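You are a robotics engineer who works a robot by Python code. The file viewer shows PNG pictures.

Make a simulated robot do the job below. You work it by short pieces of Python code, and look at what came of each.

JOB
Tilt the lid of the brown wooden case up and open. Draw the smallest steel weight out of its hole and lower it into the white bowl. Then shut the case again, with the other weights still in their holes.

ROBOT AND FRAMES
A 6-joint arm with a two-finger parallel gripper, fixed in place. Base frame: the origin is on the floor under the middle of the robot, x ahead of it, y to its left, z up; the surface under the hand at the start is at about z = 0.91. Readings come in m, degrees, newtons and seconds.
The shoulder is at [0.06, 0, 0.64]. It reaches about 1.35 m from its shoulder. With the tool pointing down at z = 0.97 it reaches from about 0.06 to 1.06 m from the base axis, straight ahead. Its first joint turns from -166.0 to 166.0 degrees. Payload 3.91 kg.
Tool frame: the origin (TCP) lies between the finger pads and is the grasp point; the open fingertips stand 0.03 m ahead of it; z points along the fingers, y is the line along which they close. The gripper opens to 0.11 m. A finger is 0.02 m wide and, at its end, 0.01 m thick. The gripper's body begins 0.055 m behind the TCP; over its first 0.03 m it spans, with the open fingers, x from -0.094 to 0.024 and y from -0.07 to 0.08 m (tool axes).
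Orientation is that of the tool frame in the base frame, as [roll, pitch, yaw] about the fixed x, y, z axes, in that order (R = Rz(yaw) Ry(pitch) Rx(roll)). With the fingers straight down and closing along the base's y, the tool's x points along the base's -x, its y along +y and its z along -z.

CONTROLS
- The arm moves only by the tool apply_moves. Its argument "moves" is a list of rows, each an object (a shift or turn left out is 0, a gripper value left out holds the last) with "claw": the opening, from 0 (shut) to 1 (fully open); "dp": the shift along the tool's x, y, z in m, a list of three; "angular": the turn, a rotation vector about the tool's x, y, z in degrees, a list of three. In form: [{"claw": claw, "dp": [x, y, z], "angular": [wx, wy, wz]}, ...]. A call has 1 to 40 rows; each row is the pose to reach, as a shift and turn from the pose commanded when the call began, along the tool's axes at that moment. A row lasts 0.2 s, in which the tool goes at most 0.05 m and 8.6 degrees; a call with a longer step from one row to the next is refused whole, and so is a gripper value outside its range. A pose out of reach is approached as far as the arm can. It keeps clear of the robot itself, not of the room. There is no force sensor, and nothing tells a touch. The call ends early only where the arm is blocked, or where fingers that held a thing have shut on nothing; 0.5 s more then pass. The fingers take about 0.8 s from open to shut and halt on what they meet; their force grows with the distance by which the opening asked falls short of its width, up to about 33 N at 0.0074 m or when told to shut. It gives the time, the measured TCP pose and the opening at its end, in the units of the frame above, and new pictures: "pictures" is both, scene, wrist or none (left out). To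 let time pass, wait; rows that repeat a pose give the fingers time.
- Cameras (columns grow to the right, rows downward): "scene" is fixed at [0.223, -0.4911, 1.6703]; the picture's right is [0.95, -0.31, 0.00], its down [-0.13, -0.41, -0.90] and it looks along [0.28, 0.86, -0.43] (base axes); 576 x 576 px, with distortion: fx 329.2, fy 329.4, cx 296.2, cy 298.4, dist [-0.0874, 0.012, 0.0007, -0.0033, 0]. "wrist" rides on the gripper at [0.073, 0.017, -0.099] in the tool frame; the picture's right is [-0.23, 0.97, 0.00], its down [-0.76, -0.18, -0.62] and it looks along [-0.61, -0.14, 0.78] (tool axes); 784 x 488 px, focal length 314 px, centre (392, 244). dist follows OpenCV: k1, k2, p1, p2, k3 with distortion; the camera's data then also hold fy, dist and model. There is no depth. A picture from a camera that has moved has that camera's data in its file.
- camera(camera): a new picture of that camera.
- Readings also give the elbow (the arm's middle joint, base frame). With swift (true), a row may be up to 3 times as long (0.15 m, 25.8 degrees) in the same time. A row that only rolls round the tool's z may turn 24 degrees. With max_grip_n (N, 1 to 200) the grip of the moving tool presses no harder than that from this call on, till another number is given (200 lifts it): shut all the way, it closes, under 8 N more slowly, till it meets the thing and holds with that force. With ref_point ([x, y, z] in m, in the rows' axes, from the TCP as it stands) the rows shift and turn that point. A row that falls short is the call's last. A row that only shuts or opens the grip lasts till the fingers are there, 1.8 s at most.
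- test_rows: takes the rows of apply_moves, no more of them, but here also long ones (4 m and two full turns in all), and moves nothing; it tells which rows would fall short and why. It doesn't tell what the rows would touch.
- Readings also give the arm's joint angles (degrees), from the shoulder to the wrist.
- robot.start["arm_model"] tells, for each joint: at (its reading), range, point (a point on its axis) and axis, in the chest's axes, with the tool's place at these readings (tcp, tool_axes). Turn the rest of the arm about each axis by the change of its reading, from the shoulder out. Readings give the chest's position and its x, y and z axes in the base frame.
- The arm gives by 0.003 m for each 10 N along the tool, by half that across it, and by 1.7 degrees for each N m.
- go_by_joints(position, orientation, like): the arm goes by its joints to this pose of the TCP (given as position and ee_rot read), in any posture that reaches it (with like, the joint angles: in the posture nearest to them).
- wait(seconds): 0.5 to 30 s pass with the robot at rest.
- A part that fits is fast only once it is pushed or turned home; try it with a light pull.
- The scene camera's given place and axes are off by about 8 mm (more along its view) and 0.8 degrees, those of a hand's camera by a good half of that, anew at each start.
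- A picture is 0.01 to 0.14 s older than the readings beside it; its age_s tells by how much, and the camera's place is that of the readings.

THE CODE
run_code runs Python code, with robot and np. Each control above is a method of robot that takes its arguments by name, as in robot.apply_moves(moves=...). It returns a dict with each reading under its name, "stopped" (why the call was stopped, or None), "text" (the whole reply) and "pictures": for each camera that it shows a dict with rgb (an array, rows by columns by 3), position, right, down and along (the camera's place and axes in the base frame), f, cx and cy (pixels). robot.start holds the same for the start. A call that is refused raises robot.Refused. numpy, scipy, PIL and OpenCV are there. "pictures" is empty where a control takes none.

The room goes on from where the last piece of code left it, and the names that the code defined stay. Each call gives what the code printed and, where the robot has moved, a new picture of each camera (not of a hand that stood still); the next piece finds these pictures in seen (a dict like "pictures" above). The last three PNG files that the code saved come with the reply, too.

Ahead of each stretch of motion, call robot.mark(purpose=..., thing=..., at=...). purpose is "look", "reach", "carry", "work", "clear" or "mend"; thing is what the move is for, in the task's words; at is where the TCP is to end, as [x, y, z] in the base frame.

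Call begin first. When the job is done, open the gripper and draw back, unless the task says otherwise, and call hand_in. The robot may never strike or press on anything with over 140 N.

Request:
begin()

```text
The code runs in /workdir/runs/start0.
time: 0.0
position: [0.3951, 0.444, 1.2466]
ee_rot: [179.9, 0.0, 180.0]
finger_gap: 0.1102
joint angles: [-53.0, 0.4, 0.0, 70.7, 0.0, 108.8, 53.0]
elbow: [0.0907, 0.0431, 1.23]
chest position: [0.0608, 0.0009, 0.6384]
chest axes: [[1.0, 0.0, -0.0021], [0.0, 1.0, -0.0016], [0.0021, 0.0016, 1.0]]
at 0 s; pictures: scene, wrist
```

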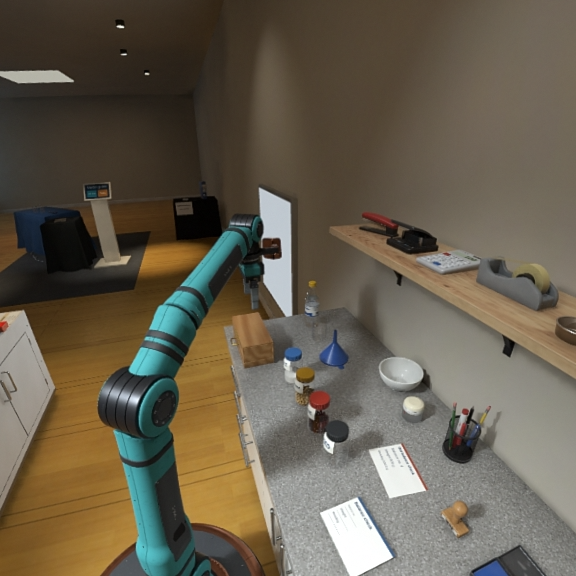

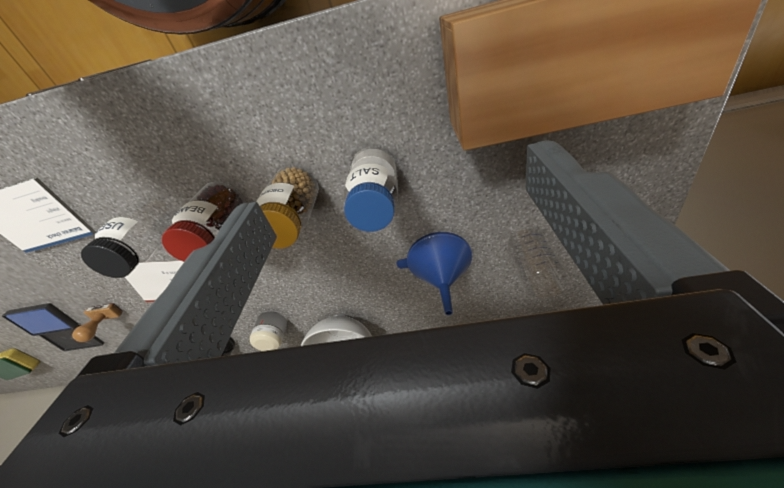

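```python
import cv2, json
from PIL import Image
s=robot.start
print(s.keys())
print(s['text'])
for k,v in s['pictures'].items():
    print(k,{a:b for a,b in v.items() if a!='rgb'})
print(s['arm_model'])
im=s['pictures']['scene']['rgb']
Image.fromarray(im[270:440,210:440]).resize((1380,1020),Image.BICUBIC).save('a.png')
Image.fromarray(s['pictures']['wrist']['rgb']).resize((1568,976),Image.BICUBIC).save('b.png')
```

```text
dict_keys(['stopped', 'text', 'time', 'position', 'ee_rot', 'finger_gap', 'joint angles', 'elbow', 'chest position', 'chest axes', 'pictures', 'arm_model'])
time: 0.0
position: [0.3951, 0.444, 1.2466]
ee_rot: [179.9, 0.0, 180.0]
finger_gap: 0.1102
joint angles: [-53.0, 0.4, 0.0, 70.7, 0.0, 108.8, 53.0]
elbow: [0.0907, 0.0431, 1.23]
chest position: [0.0608, 0.0009, 0.6384]
chest axes: [[1.0, 0.0, -0.0021], [0.0, 1.0, -0.0016], [0.0021, 0.0016, 1.0]]
scene {'position': array([ 0.223 , -0.4911,  1.6703]), 'right': array([ 0.9499, -0.3126,  0.    ]), 'down': array([-0.1338, -0.4066, -0.9037]), 'along': array([ 0.2825,  0.8584, -0.4281]), 'f': 329.2, 'cx': 296.2, 'cy': 298.4, 'fy': 329.4, 'dist': array([-0.0874,  0.012 ,  0.0007, -0.0033,  0.    ]), 'model': 'radial', 'age_s': 0.054}
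wrist {'position': array([0.3218, 0.4596, 1.3445]), 'right': array([0.2256, 0.9742, 0.0011]), 'down': array([ 0.7618, -0.1771,  0.6232]), 'along': array([ 0.6074, -0.1397, -0.782 ]), 'f': 313.5, 'cx': 392.0, 'cy': 244.0, 'age_s': 0.025}
{'at': [-53.03, 0.36, 0.0, 70.67, 0.04, 108.79, 53.0], 'range': [[-164.0, 164.0], [-84.0, 118.0], [0.0, 0.0], [2.0, 147.0], [-164.0, 164.0], [-115.0, 115.0], [-172.0, 172.0]], 'point': [[-0.001, -0.0008, -0.1493], [-0.0014, -0.001, 0.0006], [-0.0011, -0.0004, 0.1785], [0.0274, 0.038, 0.5933], [0.1178, 0.1582, 0.6943], [0.3291, 0.4391, 0.8161], [0.3294, 0.4394, 0.7461]], 'axis': [[0.0021, 0.0016, -1.0], [-0.799, 0.6014, -0.0008], [0.0, 0.0, 0.0], [-0.799, 0.6014, -0.0008], [0.568, 0.7551, 0.3274], [-0.7991, 0.6012, -0.0001], [0.0034, 0.0044, -1.0]], 'slides': [False, False, False, False, False, False, False], 'tcp': [0.3298, 0.44, 0.6111], 'tool_axes': [[-1.0, -0.0008, -0.0034], [-0.0008, 1.0, 0.0044], [0.0034, 0.0044, -1.0]]}
at 0 s; pictures: a.png, b.png
```

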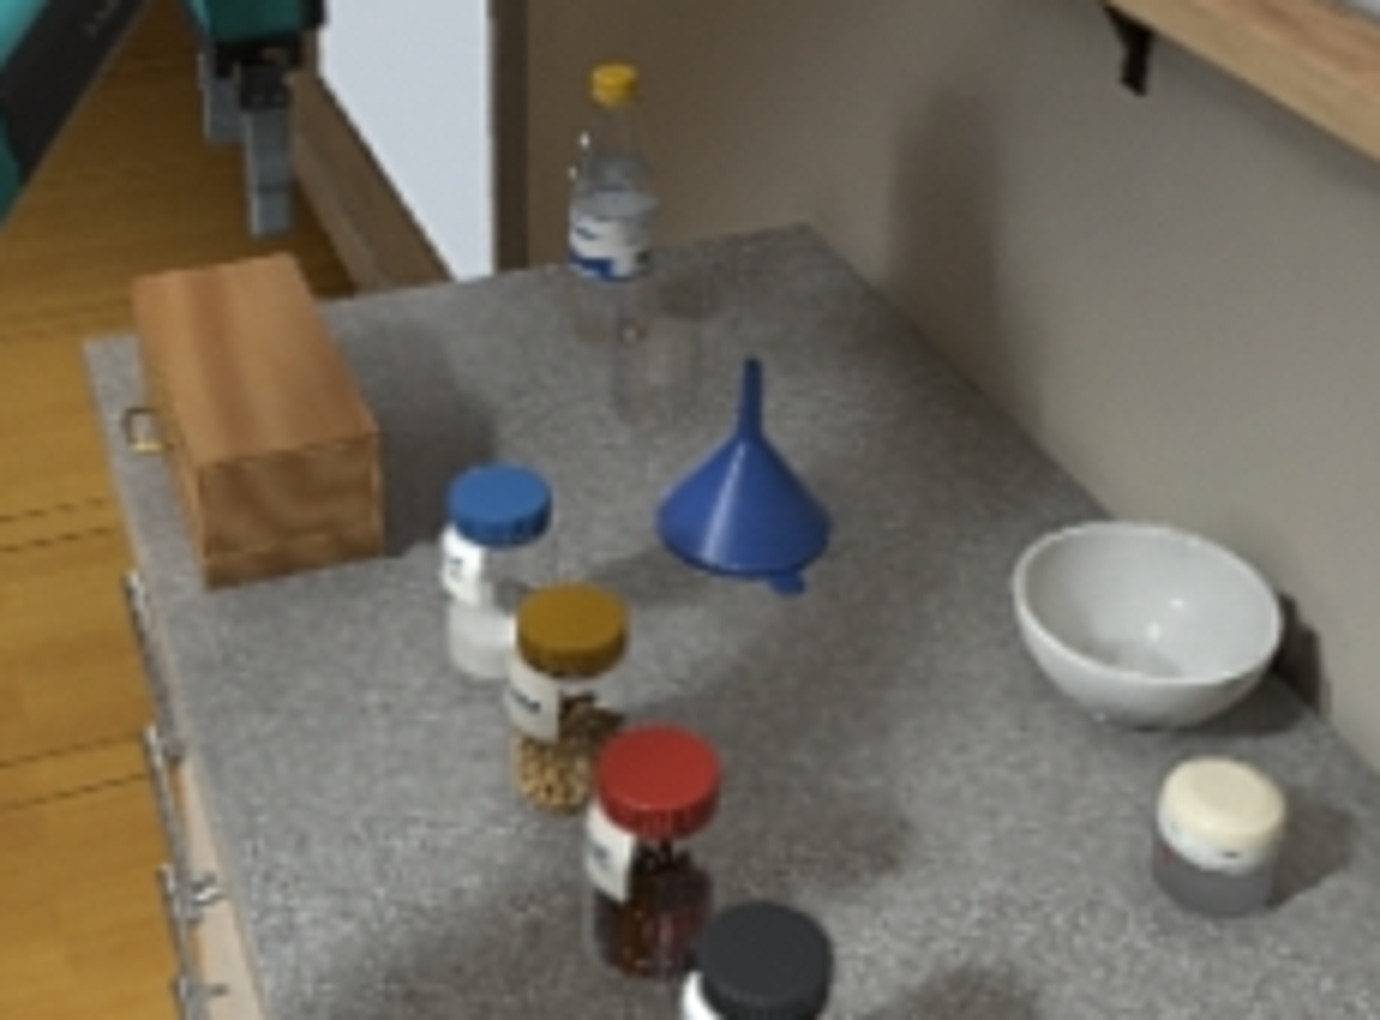

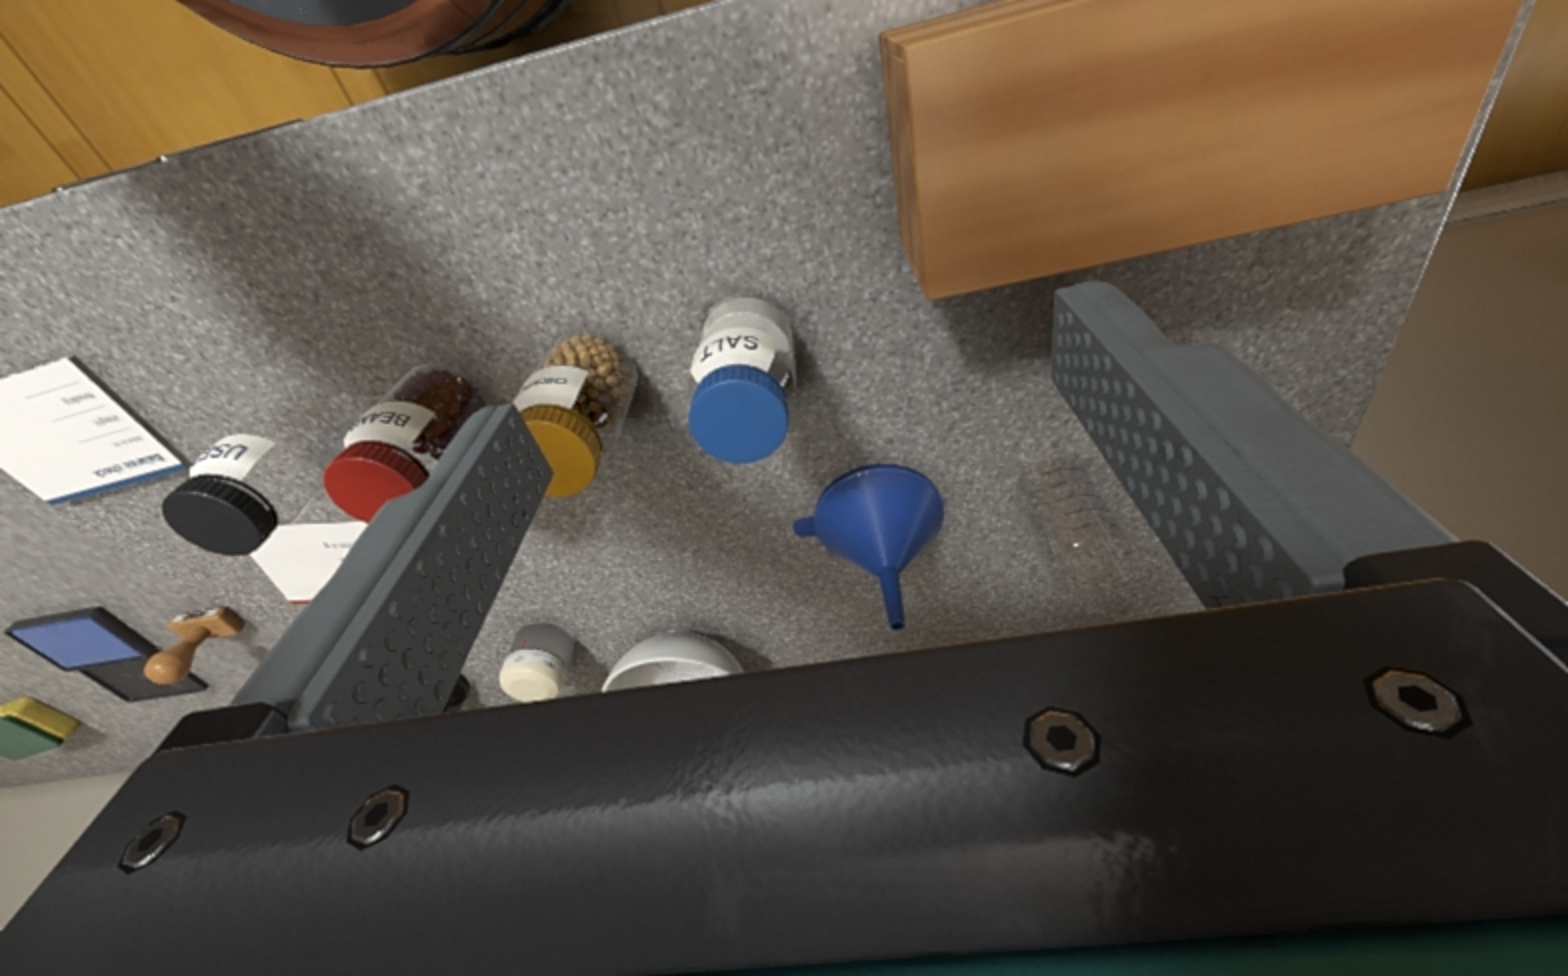

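```python
from scipy.spatial.transform import Rotation as Rot
def ray(c,u,v):
    if 'dist' in c:
        K=np.array([[c['f'],0,c['cx']],[0,c.get('fy',c['f']),c['cy']],[0,0,1]])
        x,y=cv2.undistortPoints(np.array([[[u,v]]],float),K,np.array(c['dist'],float))[0,0]
    else:
        x=(u-c['cx'])/c['f'];y=(v-c['cy'])/c['f']
    d=np.array(c['along'])+x*np.array(c['right'])+y*np.array(c['down'])
    return np.array(c['position']),d/np.linalg.norm(d)
def onz(c,u,v,z):
    p,d=ray(c,u,v);return p+d*(z-p[2])/d[2]
def tri(obs):
    A=np.zeros((3,3));b=np.zeros(3);rs=[ray(*o) for o in obs]
    for p,d in rs:
        M=np.eye(3)-np.outer(d,d);A+=M;b+=M@p
    X=np.linalg.solve(A,b)
    return X,[round(float(np.linalg.norm(np.cross(X-p,d))),4) for p,d in rs]
def proj(c,X):
    X=np.array(X,float)-c['position'];z=X@c['along'];x=X@c['right']/z;y=X@c['down']/z
    if 'dist' in c:
        k1,k2,p1,p2,k3=c['dist'];r=x*x+y*y;k=1+k1*r+k2*r*r+k3*r**3
        x,y=x*k+2*p1*x*y+p2*(r+2*x*x),y*k+p1*(r+2*y*y)+2*p2*x*y
    return np.array([c['cx']+c['f']*x,c['cy']+c.get('fy',c['f'])*y])
def crop(c,x0,y0,x1,y1,k,name,grid=10,gain=1.0):
    im=c['rgb'][y0:y1,x0:x1]
    im=np.clip(im.astype(float)*gain,0,255).astype(np.uint8)
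    o=cv2.resize(im,None,fx=k,fy=k,interpolation=cv2.INTER_CUBIC)
    if grid:
        for x in range((x0//grid+1)*grid,x1,grid):
            X=int((x-x0+.5)*k);cv2.line(o,(X,0),(X,8),(255,255,0),1);cv2.putText(o,str(x),(X-12,20),0,.38,(255,255,0),1)
        for y in range((y0//grid+1)*grid,y1,grid):
            Y=int((y-y0+.5)*k);cv2.line(o,(0,Y),(8,Y),(255,255,0),1);cv2.putText(o,str(y),(10,Y+4),0,.38,(255,255,0),1)
    Image.fromarray(o).save(name)
np.set_printoptions(precision=4,suppress=True)
S0=s['pictures']['scene'];W0=s['pictures']['wrist']
def avg(cam,n=6):
    ps=[robot.camera(camera=cam)['pictures'][cam] for i in range(n)]
    c=dict(ps[-1]);c['rgb']=np.mean([p['rgb'].astype(float) for p in ps],0).round().astype(np.uint8);return c
S0=avg('scene')
print(np.abs(S0['rgb'].astype(float)-s['pictures']['scene']['rgb']).mean())
crop(S0,215,300,295,380,13,'a.png')
crop(W0,420,0,784,170,4,'b.png',20)
```

```text
0.618285630465535
at 0 s; pictures: a.png, b.png
```

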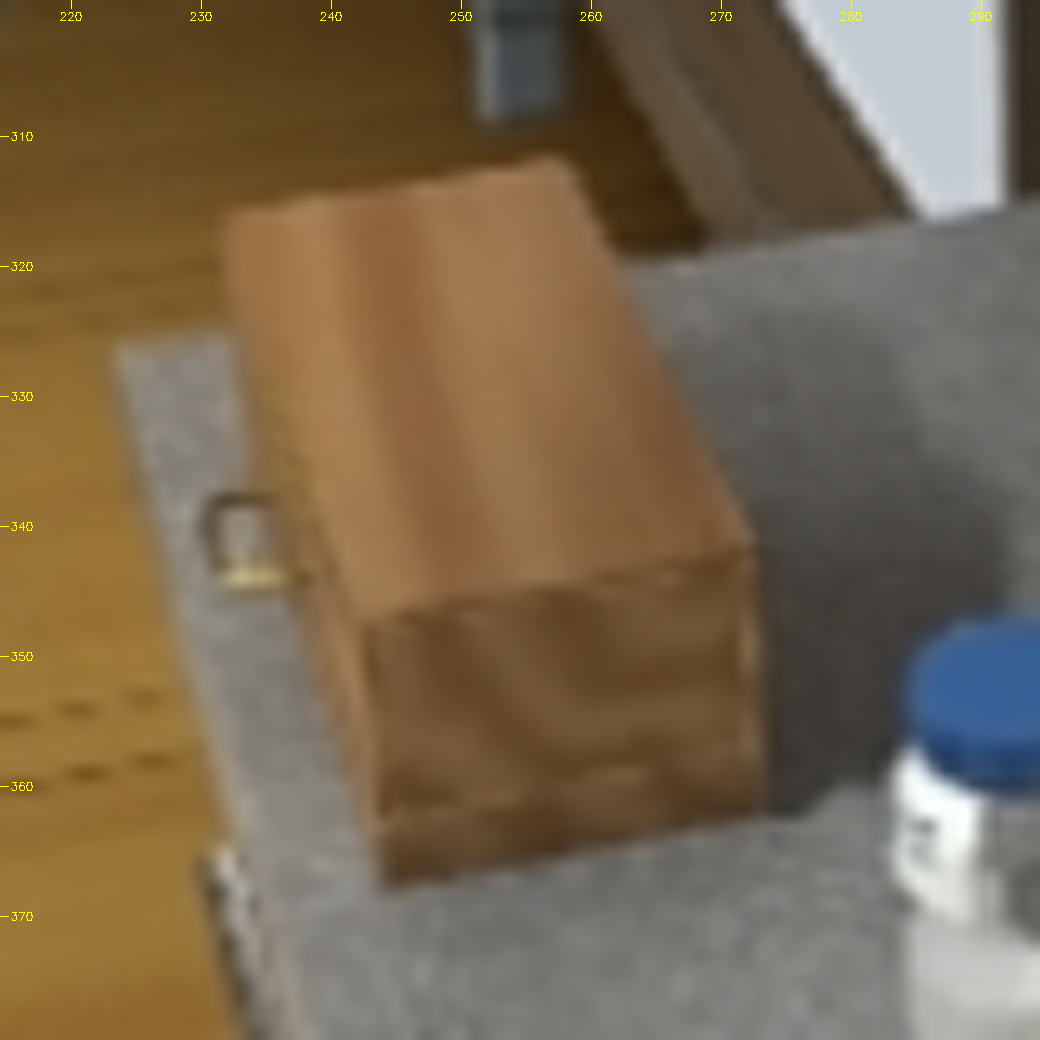

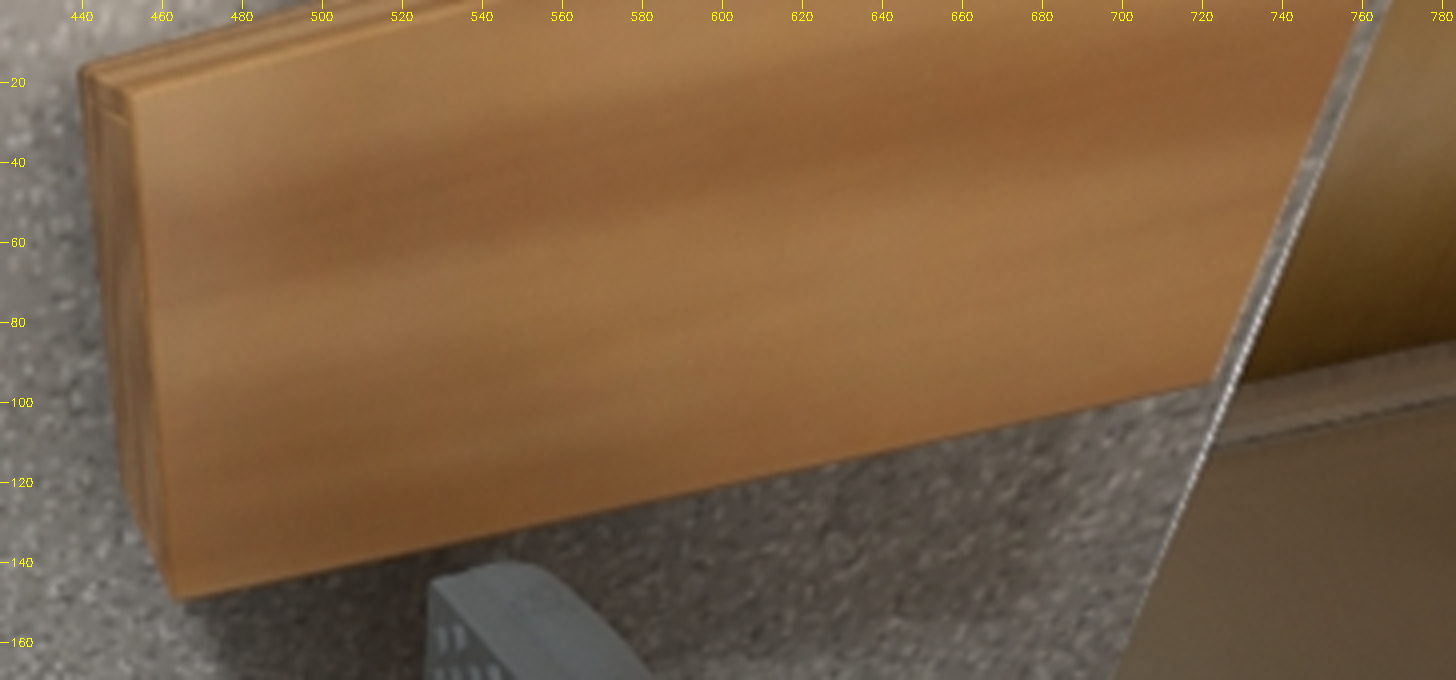

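```python
pairs={'top near front':((242.3,346.8),(452.5,23.5)),'top near back':((272.6,341.2),(463.5,149.5)),'top far back':((257.8,311.5),(722.5,94.5)),
'bot near front':((244,368),(439,17)),'bot near back':((273.5,362),(450.5,123)),
'salt cap':((293.3,352.5),(369.5,209)),'funnel tip':((335,330),(448,312)),'red cap':((319.5,397.5),(186,243)),'black cap':((337,429),(108,260)),'cream':((413.5,403),(264.5,340))}
for k,(a,b) in pairs.items(): print(k,*tri([(S0,*a),(W0,*b)]))
for z in (0.99,1.0,1.01):
    print(z,[onz(S0,*p,z) for p in [(242.3,346.8),(272.6,341.2),(257.8,311.5),(231.5,316)]])
print([onz(S0,*p,.91) for p in [(244,368),(273.5,362),(223.5,326),(345,307.5)]])
print([onz(W0,*p,.91) for p in [(439,17),(450.5,123),(722,110)]])
print(proj(S0,[.3951,.444-.06,1.2166]))
for z in (.95,.96,.97,.98): print(z,onz(S0,232,344,z),onz(S0,237,344,z),onz(S0,230.5,338,z), onz(S0,401,372,z))
```

```text
top near front [0.3509 0.507  1.0112] [0.0023, 0.0023]
top near back [0.4634 0.5053 1.0153] [0.0038, 0.0038]
top far back [0.4631 0.7534 1.0157] [0.0052, 0.0052]
bot near front [0.3504 0.5063 0.918 ] [0.0024, 0.0024]
bot near back [0.4643 0.505  0.922 ] [0.0041, 0.0041]
salt cap [0.5048 0.39   1.0318] [0.0025, 0.0025]
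funnel tip [0.6877 0.457  1.0492] [0.0034, 0.0034]
red cap [0.5024 0.1526 1.0356] [0.0007, 0.0007]
black cap [0.5034 0.0348 1.0349] [0.0005, 0.0005]
cream [0.7842 0.0953 0.9793] [0.0001, 0.0001]
0.99 [array([0.3526, 0.5389, 0.99  ]), array([0.4686, 0.5411, 0.99  ]), array([0.4669, 0.7971, 0.99  ]), array([0.3492, 0.7913, 0.99  ])]
1.0 [array([0.3507, 0.5238, 1.    ]), array([0.465 , 0.5259, 1.    ]), array([0.4633, 0.7781, 1.    ]), array([0.3473, 0.7725, 1.    ])]
1.01 [array([0.3488, 0.5087, 1.01  ]), array([0.4614, 0.5108, 1.01  ]), array([0.4597, 0.7592, 1.01  ]), array([0.3455, 0.7536, 1.01  ])]
[array([0.3493, 0.5168, 0.91  ]), array([0.4638, 0.519 , 0.91  ]), array([0.315 , 0.8566, 0.91  ]), array([0.9279, 0.8523, 0.91  ])]
[array([0.3534, 0.507 , 0.91  ]), array([0.4729, 0.5065, 0.91  ]), array([0.5372, 0.8585, 0.91  ])]
[259.7441 308.7268]
0.95 [0.3247 0.6318 0.95  ] [0.3437 0.6257 0.95  ] [0.3254 0.6783 0.95  ] [0.8599 0.2656 0.95  ]
0.96 [0.3233 0.6162 0.96  ] [0.342  0.6102 0.96  ] [0.324  0.6621 0.96  ] [0.851 0.255 0.96 ]
0.97 [0.3219 0.6006 0.97  ] [0.3403 0.5947 0.97  ] [0.3226 0.6458 0.97  ] [0.8422 0.2445 0.97  ]
0.98 [0.3205 0.5851 0.98  ] [0.3386 0.5792 0.98  ] [0.3211 0.6296 0.98  ] [0.8334 0.234  0.98  ]
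at 0 s; pictures: none, as the robot has not moved
```

```python
from scipy.spatial.transform import Slerp
from scipy.optimize import least_squares
RD=Rot.from_matrix(np.array([[-1,0,0],[0,1,0],[0,0,-1.]]))
def ori(h=0,yaw=0): # h: lean of the hand's back toward +x
    return Rot.from_euler('z',yaw,degrees=True)*Rot.from_euler('y',h,degrees=True)*RD
cmd={'p':np.array(s['position']),'R':Rot.from_euler('xyz',s['ee_rot'],degrees=True),'c':1.0}
def rows_of(poses):
    out=[]
    for p,R,c in poses:
        r={'dp':[float(x) for x in cmd['R'].inv().apply(np.array(p)-cmd['p'])],'angular':[float(x) for x in (cmd['R'].inv()*R).as_rotvec(degrees=True)]}
        if c is not None:r['claw']=float(c)
        out.append(r)
    return out
log=[]
def go(poses,pictures='both',**k):
    r=robot.apply_moves(moves=rows_of(poses),pictures=pictures,**k)
    cmd['p']=np.array(poses[-1][0],float);cmd['R']=poses[-1][1]
    for q in poses:
        if q[2] is not None: cmd['c']=q[2]
    log.append(r)
    Rm=Rot.from_euler('xyz',r['ee_rot'],degrees=True)
    print(r['text']);print('stopped',r['stopped'],'err',np.array(r['position'])-cmd['p'],(Rm*cmd['R'].inv()).as_rotvec(degrees=True))
    return r
am=s['arm_model'];CP=np.array(s['chest position']);CA=np.array(s['chest axes']).T
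def fk(q):
    T=np.eye(4);pts=[]
    for i in range(7):
        a=np.array(am['axis'][i]);p=np.array(am['point'][i])
        pts.append(CP+CA@(T@np.r_[p,1])[:3])
        if np.linalg.norm(a)<.5: continue
        R=Rot.from_rotvec(a/np.linalg.norm(a)*np.radians(q[i]-am['at'][i])).as_matrix()
        M=np.eye(4);M[:3,:3]=R;M[:3,3]=p-R@p;T=T@M
    return CP+CA@(T@np.r_[am['tcp'],1])[:3],Rot.from_matrix(CA@T[:3,:3]@np.array(am['tool_axes']).T),pts
def ik(p,R,q0):
    def f(q):
        P,Q,_=fk(q);return np.r_[(P-p)*100,(Q*R.inv()).as_rotvec()*20,q[2]]
    return least_squares(f,q0).x
print(fk(s['joint angles'])[0])
H=np.array([.47,.63,.935]);G=np.array([.318,.63,.967])
q=np.array(s['joint angles'],float)
for p,h in [([.33,.55,1.17],-20),([.28,.62,1.07],-42),([.28,.63,.99],-65)]:
    q=ik(np.array(p),ori(h),q);print(h,q.round(1))
for a in range(0,111,10):
    p=H+Rot.from_euler('y',a,degrees=True).apply(G-H);q=ik(p,ori(-70+a),q);print(a,p,q.round(1),fk(q)[2][5])
def onx(c,u,v,x):
    p,d=ray(c,u,v);return p+d*(x-p[0])/d[0]
print('wall',[onz(S0,*p,.91) for p in [(345,307.5),(440,397),(576,532)]])
print('shelf',onx(S0,358,225,.93),onx(S0,400,285,.93),onx(S0,508,356,.93))
crop(S0,310,200,480,430,5,'a.png',20)
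```

```text
[0.3925 0.4419 1.2475]
-20 [-70.    0.6   0.   80.4 -18.8  91.8  68.2]
-42 [-82.3   2.9   0.   92.5 -42.2  80.8  88. ]
-65 [-86.8   5.4   0.  105.  -67.3  78.8 107.5]
0 [0.318 0.63  0.967] [-84.    6.8   0.  107.7 -73.9  76.6 111.6] [0.1254 0.6299 1.0371]
10 [0.3259 0.63   0.9929] [-82.    5.5   0.  103.  -63.   74.2 102.5] [0.1483 0.63   1.0954]
20 [0.3381 0.63   1.0171] [-79.1   5.    0.   97.8 -51.7  73.5  93.1] [0.1811 0.63   1.1488]
30 [0.3544 0.63   1.0387] [-75.5   5.5   0.   92.4 -40.2  74.7  83.9] [0.2226 0.63   1.1958]
40 [0.3741 0.63   1.0572] [-71.4   6.8   0.   86.7 -29.   77.7  75.5] [0.2716 0.63   1.2348]
50 [0.3968 0.63   1.072 ] [-67.    8.9  -0.   81.  -18.5  82.4  68.2] [0.3267 0.63   1.2646]
60 [0.4217 0.63   1.0826] [-62.6  11.7  -0.   75.3  -8.9  88.3  62.5] [0.3861 0.63   1.2845]
70 [0.4481 0.63   1.0888] [-58.3  15.1   0.   69.8   0.   95.1  58.3] [0.4481 0.63   1.2938]
80 [0.4751 0.63   1.0902] [-54.4  19.    0.   64.6   8.3 102.2  55.7] [0.5107 0.63   1.2921]
90 [0.502 0.63  1.087] [-50.9  23.1  -0.   59.8  16.3 109.3  54.6] [0.5721 0.63   1.2796]
100 [0.5279 0.63   1.0791] [-47.8  27.3   0.   55.8  24.3 116.   54.9] [0.6304 0.63   1.2567]
110 [0.5521 0.63   1.0669] [-45.3  31.3   0.   52.8  32.6 121.9  56.4] [0.6838 0.63   1.2239]
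wall [array([0.9279, 0.8523, 0.91  ]), array([0.9434, 0.1471, 0.91  ]), array([ 0.9449, -0.3371,  0.91  ])]
shelf [0.93   0.7865 1.3477] [0.93   0.4361 1.2029] [ 0.93   -0.0403  1.2039]
at 0 s; pictures: a.png
```

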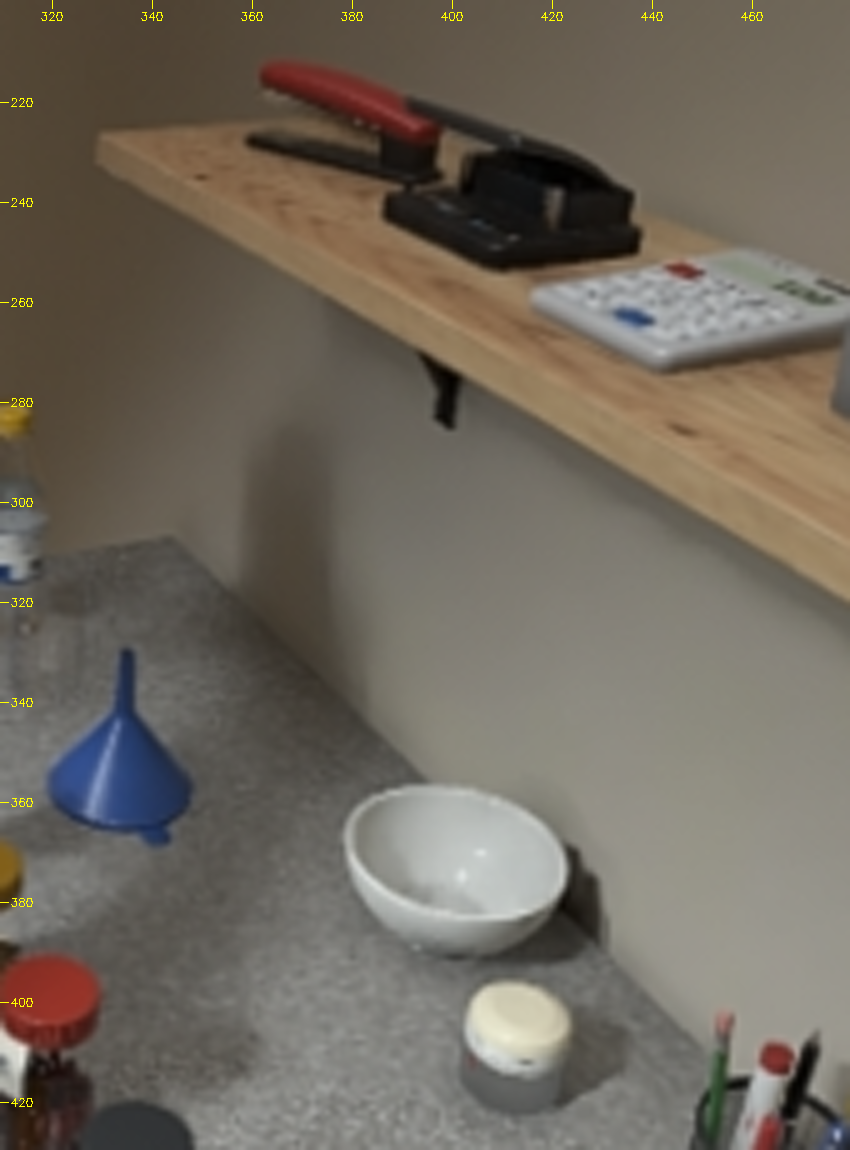

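```python
from scipy.interpolate import CubicSpline, PchipInterpolator
def path(wps,step=.035,ang=6.5,ease=True,c0=None):
    P=[cmd['p']]+[np.array(w[0],float) for w in wps];Rs=[cmd['R']]+[w[1] for w in wps]
    C=[cmd['c']]
    for w in wps:C.append(C[-1] if w[2] is None else w[2])
    L=[0]
    for i in range(1,len(P)):
        L.append(L[-1]+max(np.linalg.norm(P[i]-P[i-1])/step,np.degrees((Rs[i]*Rs[i-1].inv()).magnitude())/ang,1e-3))
    sp=PchipInterpolator(L,np.array(P)) if len(P)>2 else (lambda t:P[0]+(P[1]-P[0])*t/L[1])
    sl=Slerp(L,Rot.concatenate(Rs))
    n=int(np.ceil(L[-1]+(1 if ease else 0)));w=np.ones(n)
    if ease and n>=3:w[0]=w[-1]=.5
    ts=np.minimum(np.cumsum(w)/w.sum()*L[-1],L[-1])
    return [(np.array(sp(t)),sl(t),float(np.interp(t,L,C))) for t in ts]
P=path([([.28,.62,1.07],ori(-42),.8)])
print(len(P),robot.test_rows(moves=rows_of(P))['text'])
robot.mark(purpose='reach',thing='lid of the brown wooden case',at=[.28,.62,1.07])
r=go(P)
W1=avg('wrist',4);S1=avg('scene',4)
crop(W1,0,0,784,488,2,'b.png',50)
```

```text
9 every row is in reach
time: 3.1
position: [0.2785, 0.6197, 1.0713]
ee_rot: [-180.0, 42.0, 180.0]
finger_gap: 0.0891
joint angles: [-82.6, 2.6, 0.0, 92.8, -42.3, 81.0, 88.3]
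elbow: [0.0706, 0.0728, 1.2298]
joints allow a turn about the tool's z of: [80.0, -260.0]
chest position: [0.0615, 0.0015, 0.6389]
chest axes: [[1.0, 0.0, -0.0013], [-0.0001, 1.0, -0.0023], [0.0013, 0.0023, 1.0]]
stopped None err [-0.0015 -0.0003  0.0013] [-0. -0. -0.]
at 3 s; pictures: scene, wrist, b.png
```

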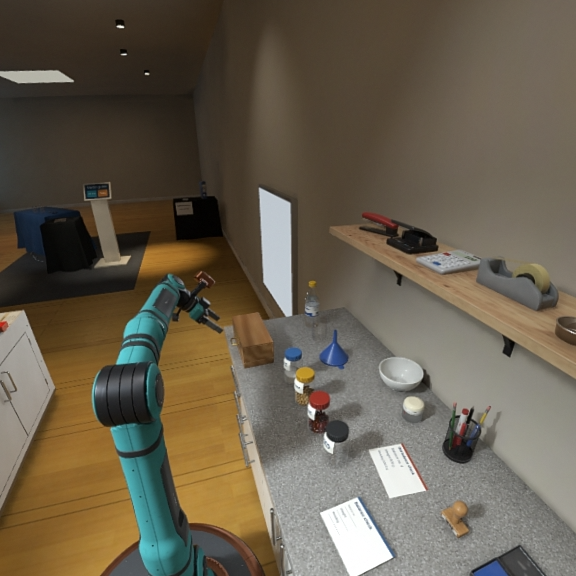

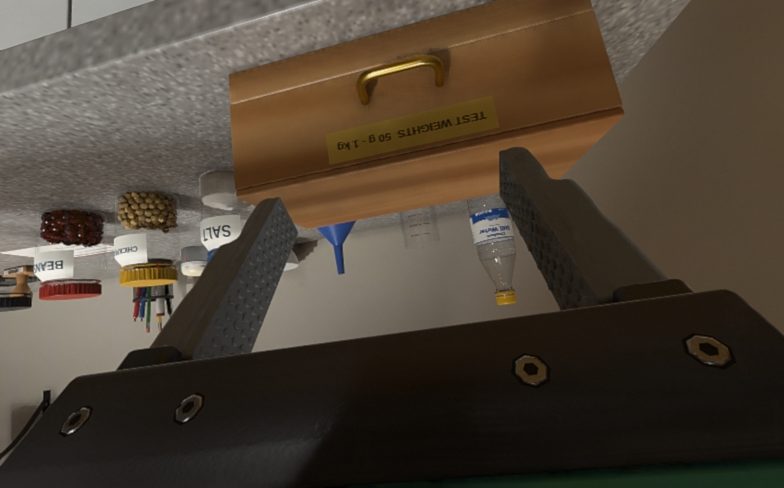

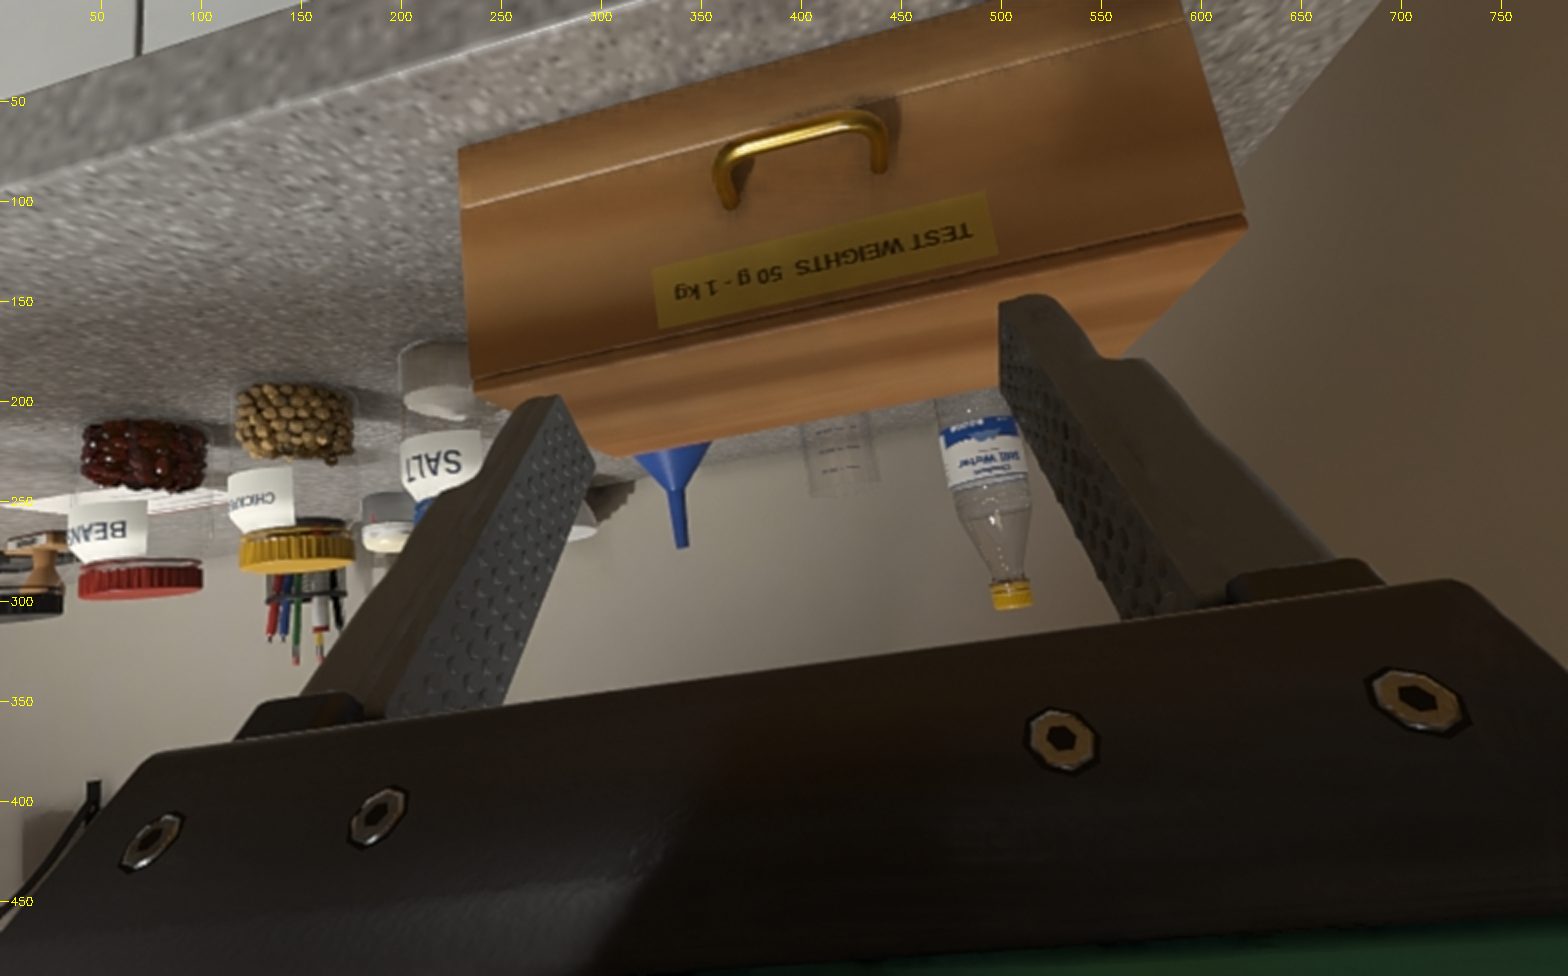

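```python
r1=r
crop(W1,215,40,465,250,5,'a.png',20,1.4)
crop(W1,480,0,660,200,5,'b.png',20,1.4)
crop(W0,220,130,580,260,4,'c.png',20,1.2)
print(tri([(W0,452.5,23.5),(W1,236.5,196)]),tri([(W0,439,17),(W1,228.7,74.5)]),tri([(W0,448,312),(W1,341,273)]))
for p in [(365,101),(439,82),(230,104),(236.5,196),(623,113),(228.7,74.5),(591,9)]:print(p,onx(W1,*p,.353))
```

```text
(array([0.3516, 0.5049, 1.006 ]), [0.0034, 0.0034]) (array([0.3516, 0.505 , 0.9078]), [0.003, 0.003]) (array([0.7115, 0.4547, 1.0322]), [0.0035, 0.0035])
(365, 101) [0.353  0.6033 0.9554]
(439, 82) [0.353  0.6555 0.9553]
(230, 104) [0.353  0.4998 0.9296]
(236.5, 196) [0.353  0.4999 1.0039]
(623, 113) [0.353  0.7578 1.0058]
(228.7, 74.5) [0.353  0.5004 0.9042]
(591, 9) [0.353  0.7581 0.9315]
at 3 s; pictures: a.png, b.png, c.png
```

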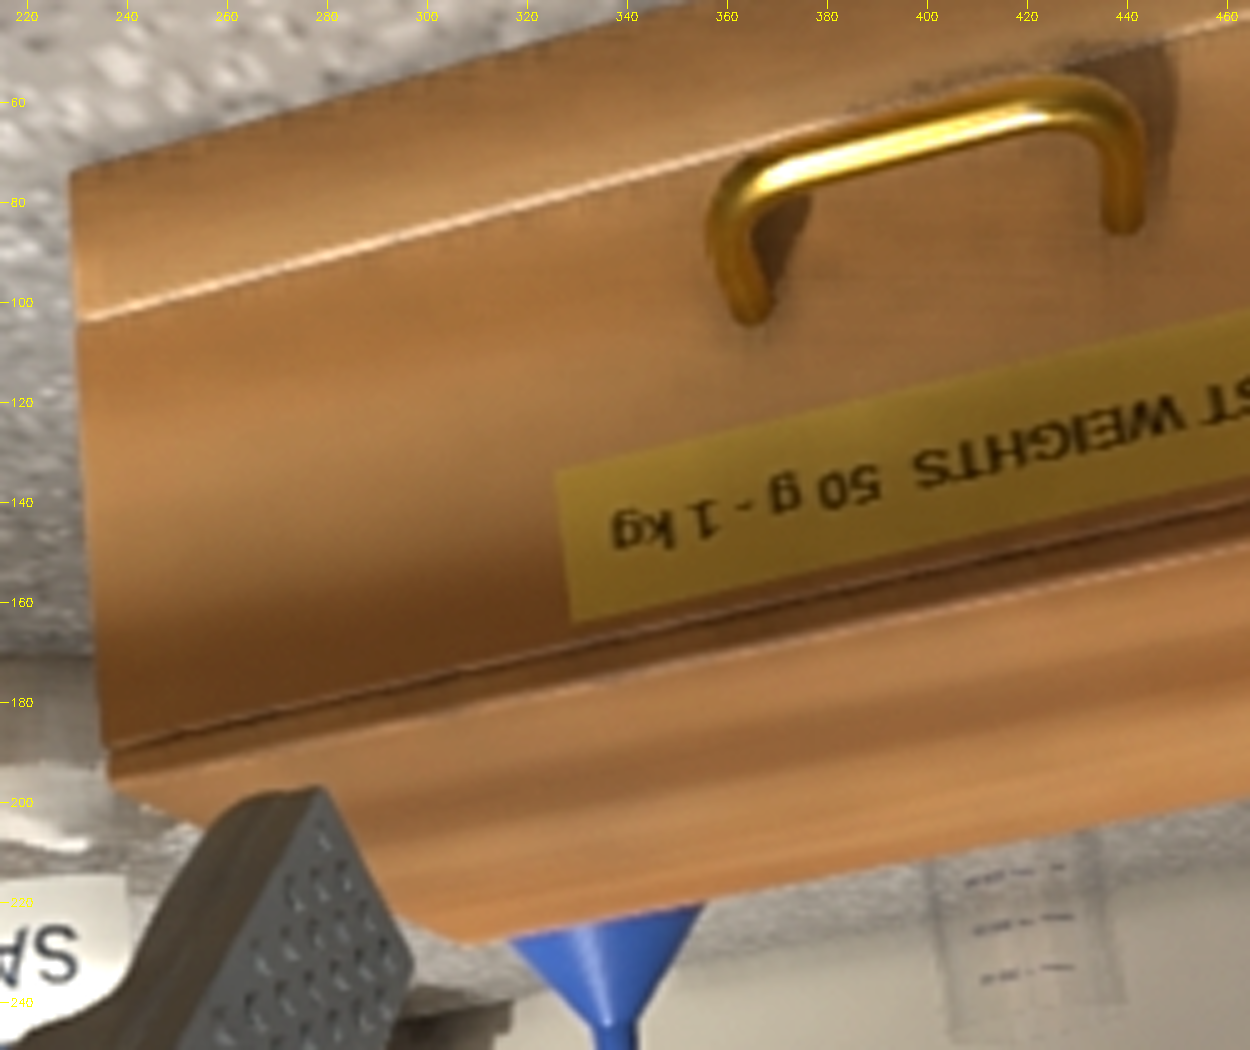

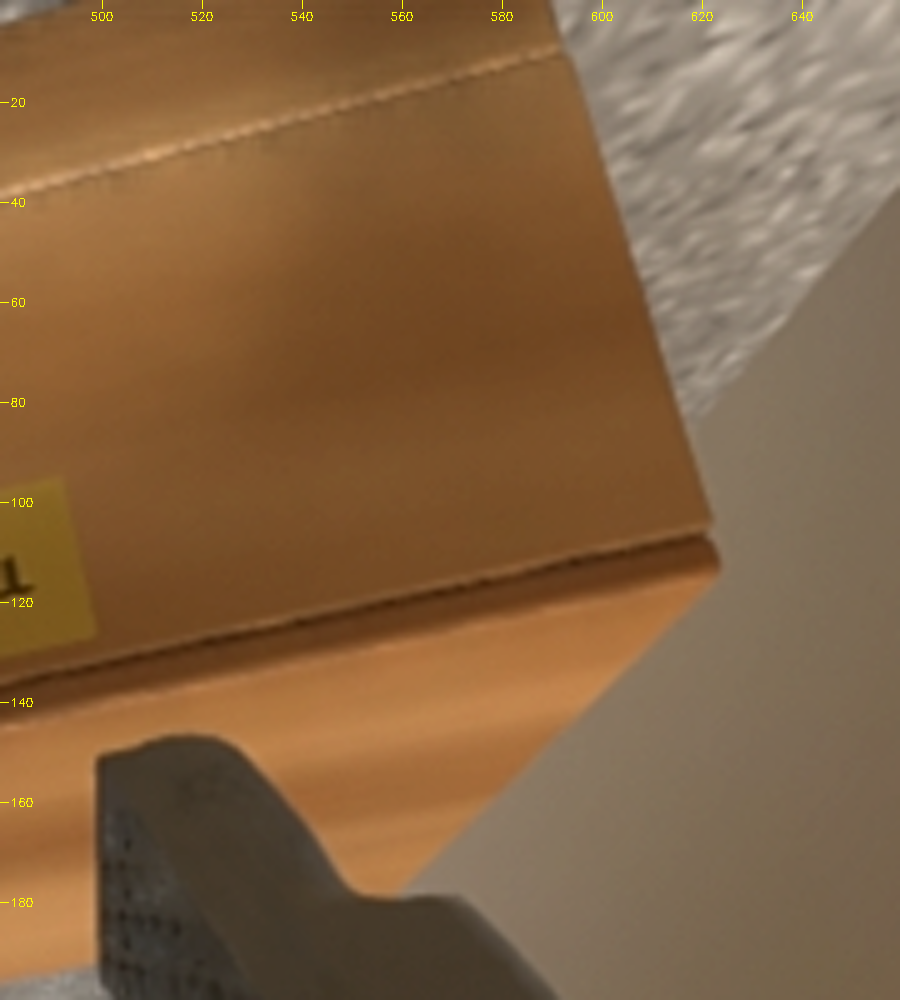

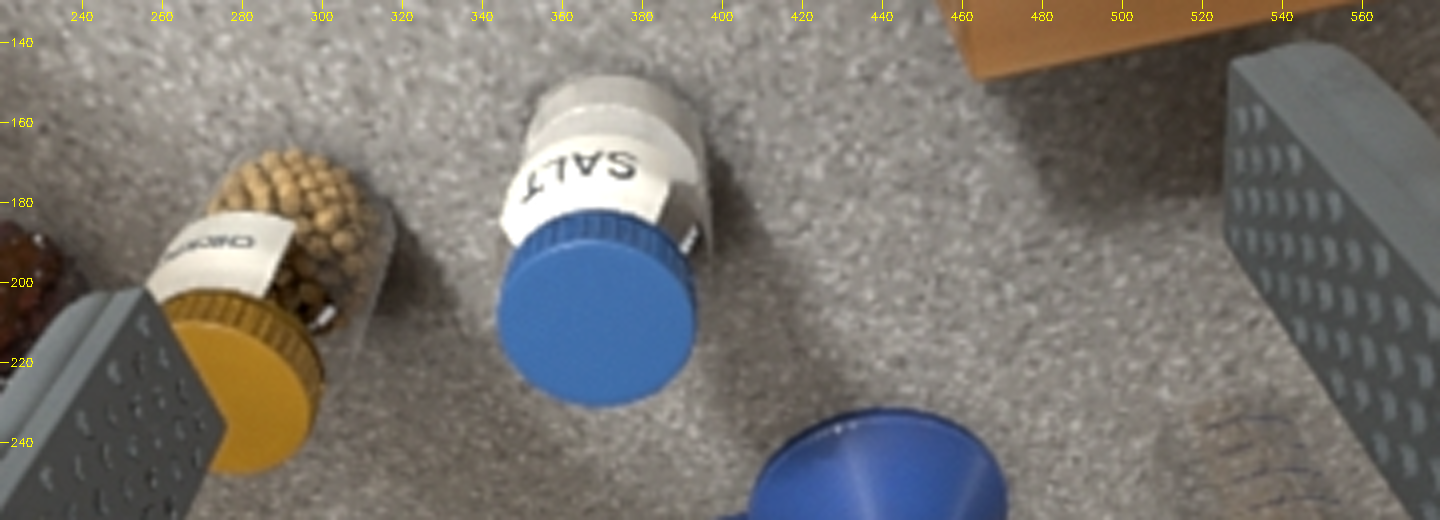

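```python
def pose(r):return np.array(r['position']),Rot.from_euler('xyz',r['ee_rot'],degrees=True)
W0=dict(W0);W0['pose']=pose(s);W1['pose']=pose(r1)
def fixw(c,e):
    p,R=c['pose'];d=Rot.from_rotvec(R.apply(e[3:6]));o=dict(c)
    o['position']=c['position']+R.apply(e[:3])
    for k in('right','down','along'):o[k]=d.apply(c[k])
    return o
def fixs(c,e):
    d=Rot.from_rotvec(e[3:6]);o=dict(c);o['position']=c['position']+e[:3]
    for k in('right','down','along'):o[k]=d.apply(c[k])
    return o
cams={'S':S0,'W0':W0,'W1':W1}
# box points: (u front0/back1, v -1/+1, level)
box=[('S',(0,-1,'t'),(242.3,346.8)),('S',(1,-1,'t'),(272.6,341.2)),('S',(1,1,'t'),(257.8,311.5)),('S',(0,1,'t'),(231.5,316)),('S',(0,-1,'b'),(244,368)),('S',(1,-1,'b'),(273.5,362)),
('W0',(0,-1,'t'),(452.5,23.5)),('W0',(1,-1,'t'),(463.5,149.8)),('W0',(1,1,'t'),(722.5,94.5)),('W0',(0,-1,'b'),(439,17)),('W0',(1,-1,'b'),(450.5,123)),
('W1',(0,-1,'t'),(236.3,195.5)),('W1',(0,1,'t'),(623.7,113.2)),('W1',(0,-1,'b'),(228.6,74.2)),('W1',(0,-1,'s'),(230.3,104)),('W1',(0,1,'s'),(592.3,9)),('W1',(1,-1,'t'),(306.5,228.6))]
free={'ftip':[('S',(335,330)),('W0',(448,312)),('W1',(341,273))],
'salt':[('S',(293.3,352.5)),('W0',(369,210))],'red':[('S',(319.5,397.5)),('W0',(186,243)),('W1',(69.5,295))],'black':[('S',(337,429)),('W0',(108,260))],'cream':[('S',(413.5,403)),('W0',(264.5,340))],
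'bottle':[('S',(312.3,282)),('W1',(506,303))],'yel':[('S',(305,373)),('W0',(276,228.5)),('W1',(147.5,281))]}
fing=[('W0',(1,-.0551),(255.5,201)),('W0',(-1,-.0551),(276,236.5)),('W0',(1,.0551),(527,144.5)),('W0',(-1,.0551),(525.5,189.5)),
('W1',(1,-.0445),(279,196.7)),('W1',(-1,-.0445),(297.3,232.5)),('W1',(1,.0445),(499,151)),('W1',(-1,.0445),(499.5,195))]
def bpt(b,u,v,l):
    x0,yc,D,Wd,zb,zs,zt,yaw=b
    return np.array([x0,yc,0])+Rot.from_euler('z',yaw).apply([u*D,v*Wd/2,{'b':zb,'s':zs,'t':zt}[l]])
def BA(verbose=True):
    names=list(free)
    x0=np.r_[np.zeros(12),[.353,.63,.118,.255,.908,.932,1.006,0],[.01,.03,0],np.concatenate([tri([(cams[c],*uv) for c,uv in free[n]])[0] for n in names])]
    def f(x):
        C={k:(fixs(c,x[6:12]) if k[0]=='S' else fixw(c,x[:6])) for k,c in cams.items()}
        o=[]
        for c,k,uv in box:o+=list(proj(C[c],bpt(x[12:20],*k))-uv)
        for c,(a,b),uv in fing:
            p,R=cams[c]['pose'];o+=list(proj(C[c],p+R.apply([a*x[20],b+np.sign(b)*x[22],x[21]]))-uv)
        for i,n in enumerate(names):
            for c,uv in free[n]:o+=list(proj(C[c],x[23+3*i:26+3*i])-uv)
        o=np.array(o)/.7
        return np.r_[o,x[:3]/.003,x[3:6]/.006,x[6:9]/.007,x[9:12]/.01,(x[20]-.01)/.001,(x[21]-.03)/.002,x[22]/.001,(x[16]-.91)/.004]
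    so=least_squares(f,x0,loss='soft_l1',x_scale=.001);x=so.x
    sd=np.sqrt(np.diag(np.linalg.inv(so.jac.T@so.jac)))
    print('wrist',x[:6],sd[:6],'\nscene',x[6:12],'\nbox',x[12:20],sd[12:20],'\nfing',x[20:23],sd[20:23])
    for i,n in enumerate(names):print(n,x[23+3*i:26+3*i],sd[23+3*i:26+3*i])
    if verbose:print((so.fun*.7).round(1))
    return x
X=BA()
c=fixw(W1,X[:6])
for p in [(365,101),(439.3,82.5)]:print(onx(c,*p,X[12]))
```

```text
wrist [-0.0095  0.0003  0.0131  0.0008  0.0011 -0.0095] [0.001  0.0006 0.0013 0.0022 0.0033 0.0031] 
scene [ 0.0035 -0.0062 -0.0005 -0.001   0.0026 -0.0102] 
box [0.3608 0.6302 0.1139 0.2482 0.9092 0.9337 1.0049 0.0044] [0.0014 0.0005 0.0007 0.0007 0.0011 0.001  0.0009 0.0046] 
fing [0.0098 0.0315 0.0011] [0.0003 0.0018 0.0007]
ftip [0.7075 0.4615 1.0309] [0.0023 0.0015 0.0019]
salt [0.5174 0.3912 1.0205] [0.0018 0.0012 0.0028]
red [0.5142 0.1541 1.0222] [0.0014 0.0022 0.0017]
black [0.5172 0.0353 1.021 ] [0.0019 0.0029 0.0022]
cream [0.8032 0.0949 0.9613] [0.0031 0.003  0.0028]
bottle [0.7164 0.7296 1.1218] [0.0043 0.0019 0.0017]
yel [0.5164 0.2722 1.022 ] [0.0015 0.0026 0.0016]
[-0.1 -0.1  0.1 -0.1 -0.3  0.1 -0.2 -0.3  0.2  0.1  0.1  0.2 -0.   0.1
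 -0.1 -0.1 -0.2  0.2  0.3  0.2 -0.1 -1.5 -0.3  0.4  0.2 -0.4 -0.1  0.2
  0.  -0.2 -0.1  0.2  0.7 -0.  -1.  -1.5 -1.2 -1.2  0.3 -0.8 -0.4 -0.7
  1.3  0.9  1.4  1.1 -0.   1.4  0.1  0.8  0.5  0.3  0.1 -0.3  0.   0.4
  0.1 -0.1 -0.  -0.  -0.7  0.4  0.1  0.3 -0.  -0.   0.6 -0.3 -0.1 -0.3
 -0.2  0.3  0.1  0.2 -0.1 -0.3 -0.1 -0.1  0.1 -0.1 -2.2 -0.5  1.6 -0.
 -2.2  0.1  3.1  0.1  0.1 -1.1  0.3 -0.6 -0.1 -0.1  0.2 -0.7 -0.1  0.5
  0.8 -0.1]
[0.3608 0.6052 0.9578]
[0.3608 0.6554 0.9575]
at 3 s; pictures: none, as the robot has not moved
```

```python
P=path([([.272,.63,.972],ori(-80),.75)])
print(len(P),robot.test_rows(moves=rows_of(P))['text'])
robot.mark(purpose='reach',thing='lid of the brown wooden case',at=[.272,.63,.972])
r2=go(P)
W2=avg('wrist',4);W2['pose']=pose(r2);S2=avg('scene',4)
crop(W2,0,0,784,488,2,'b.png',50,1.3)
for c in(W0,W1,W2):
    p,R=c['pose'];print(R.inv().apply(c['position']-p),R.inv().apply(c['along']),R.inv().apply(c['right']))
```

```text
7 every row is in reach
time: 5.0
position: [0.2718, 0.6294, 0.9742]
ee_rot: [179.4, 80.2, 179.6]
finger_gap: 0.0832
joint angles: [-89.3, 7.1, 0.0, 110.4, -81.7, 84.6, 117.2]
elbow: [0.0619, 0.1191, 1.2207]
joints allow a turn about the tool's z of: [50.0, -290.0]
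chest position: [0.0614, 0.0017, 0.6389]
chest axes: [[1.0, 0.0, -0.0011], [0.0, 1.0, -0.0027], [0.0011, 0.0027, 1.0]]
stopped None err [-0.0002 -0.0006  0.0022] [ 0.1025 -0.2004  0.1911]
[ 0.0733  0.0158 -0.0979] [-0.6074 -0.1411  0.7818] [-0.2256  0.9742  0.0006]
[ 0.0748  0.0158 -0.0984] [-0.6063 -0.144   0.7821] [-0.2295  0.9733  0.0013]
[ 0.0735  0.0176 -0.0995] [-0.6061 -0.1417  0.7827] [-0.2276  0.9738  0.    ]
at 5 s; pictures: scene, wrist, b.png
```

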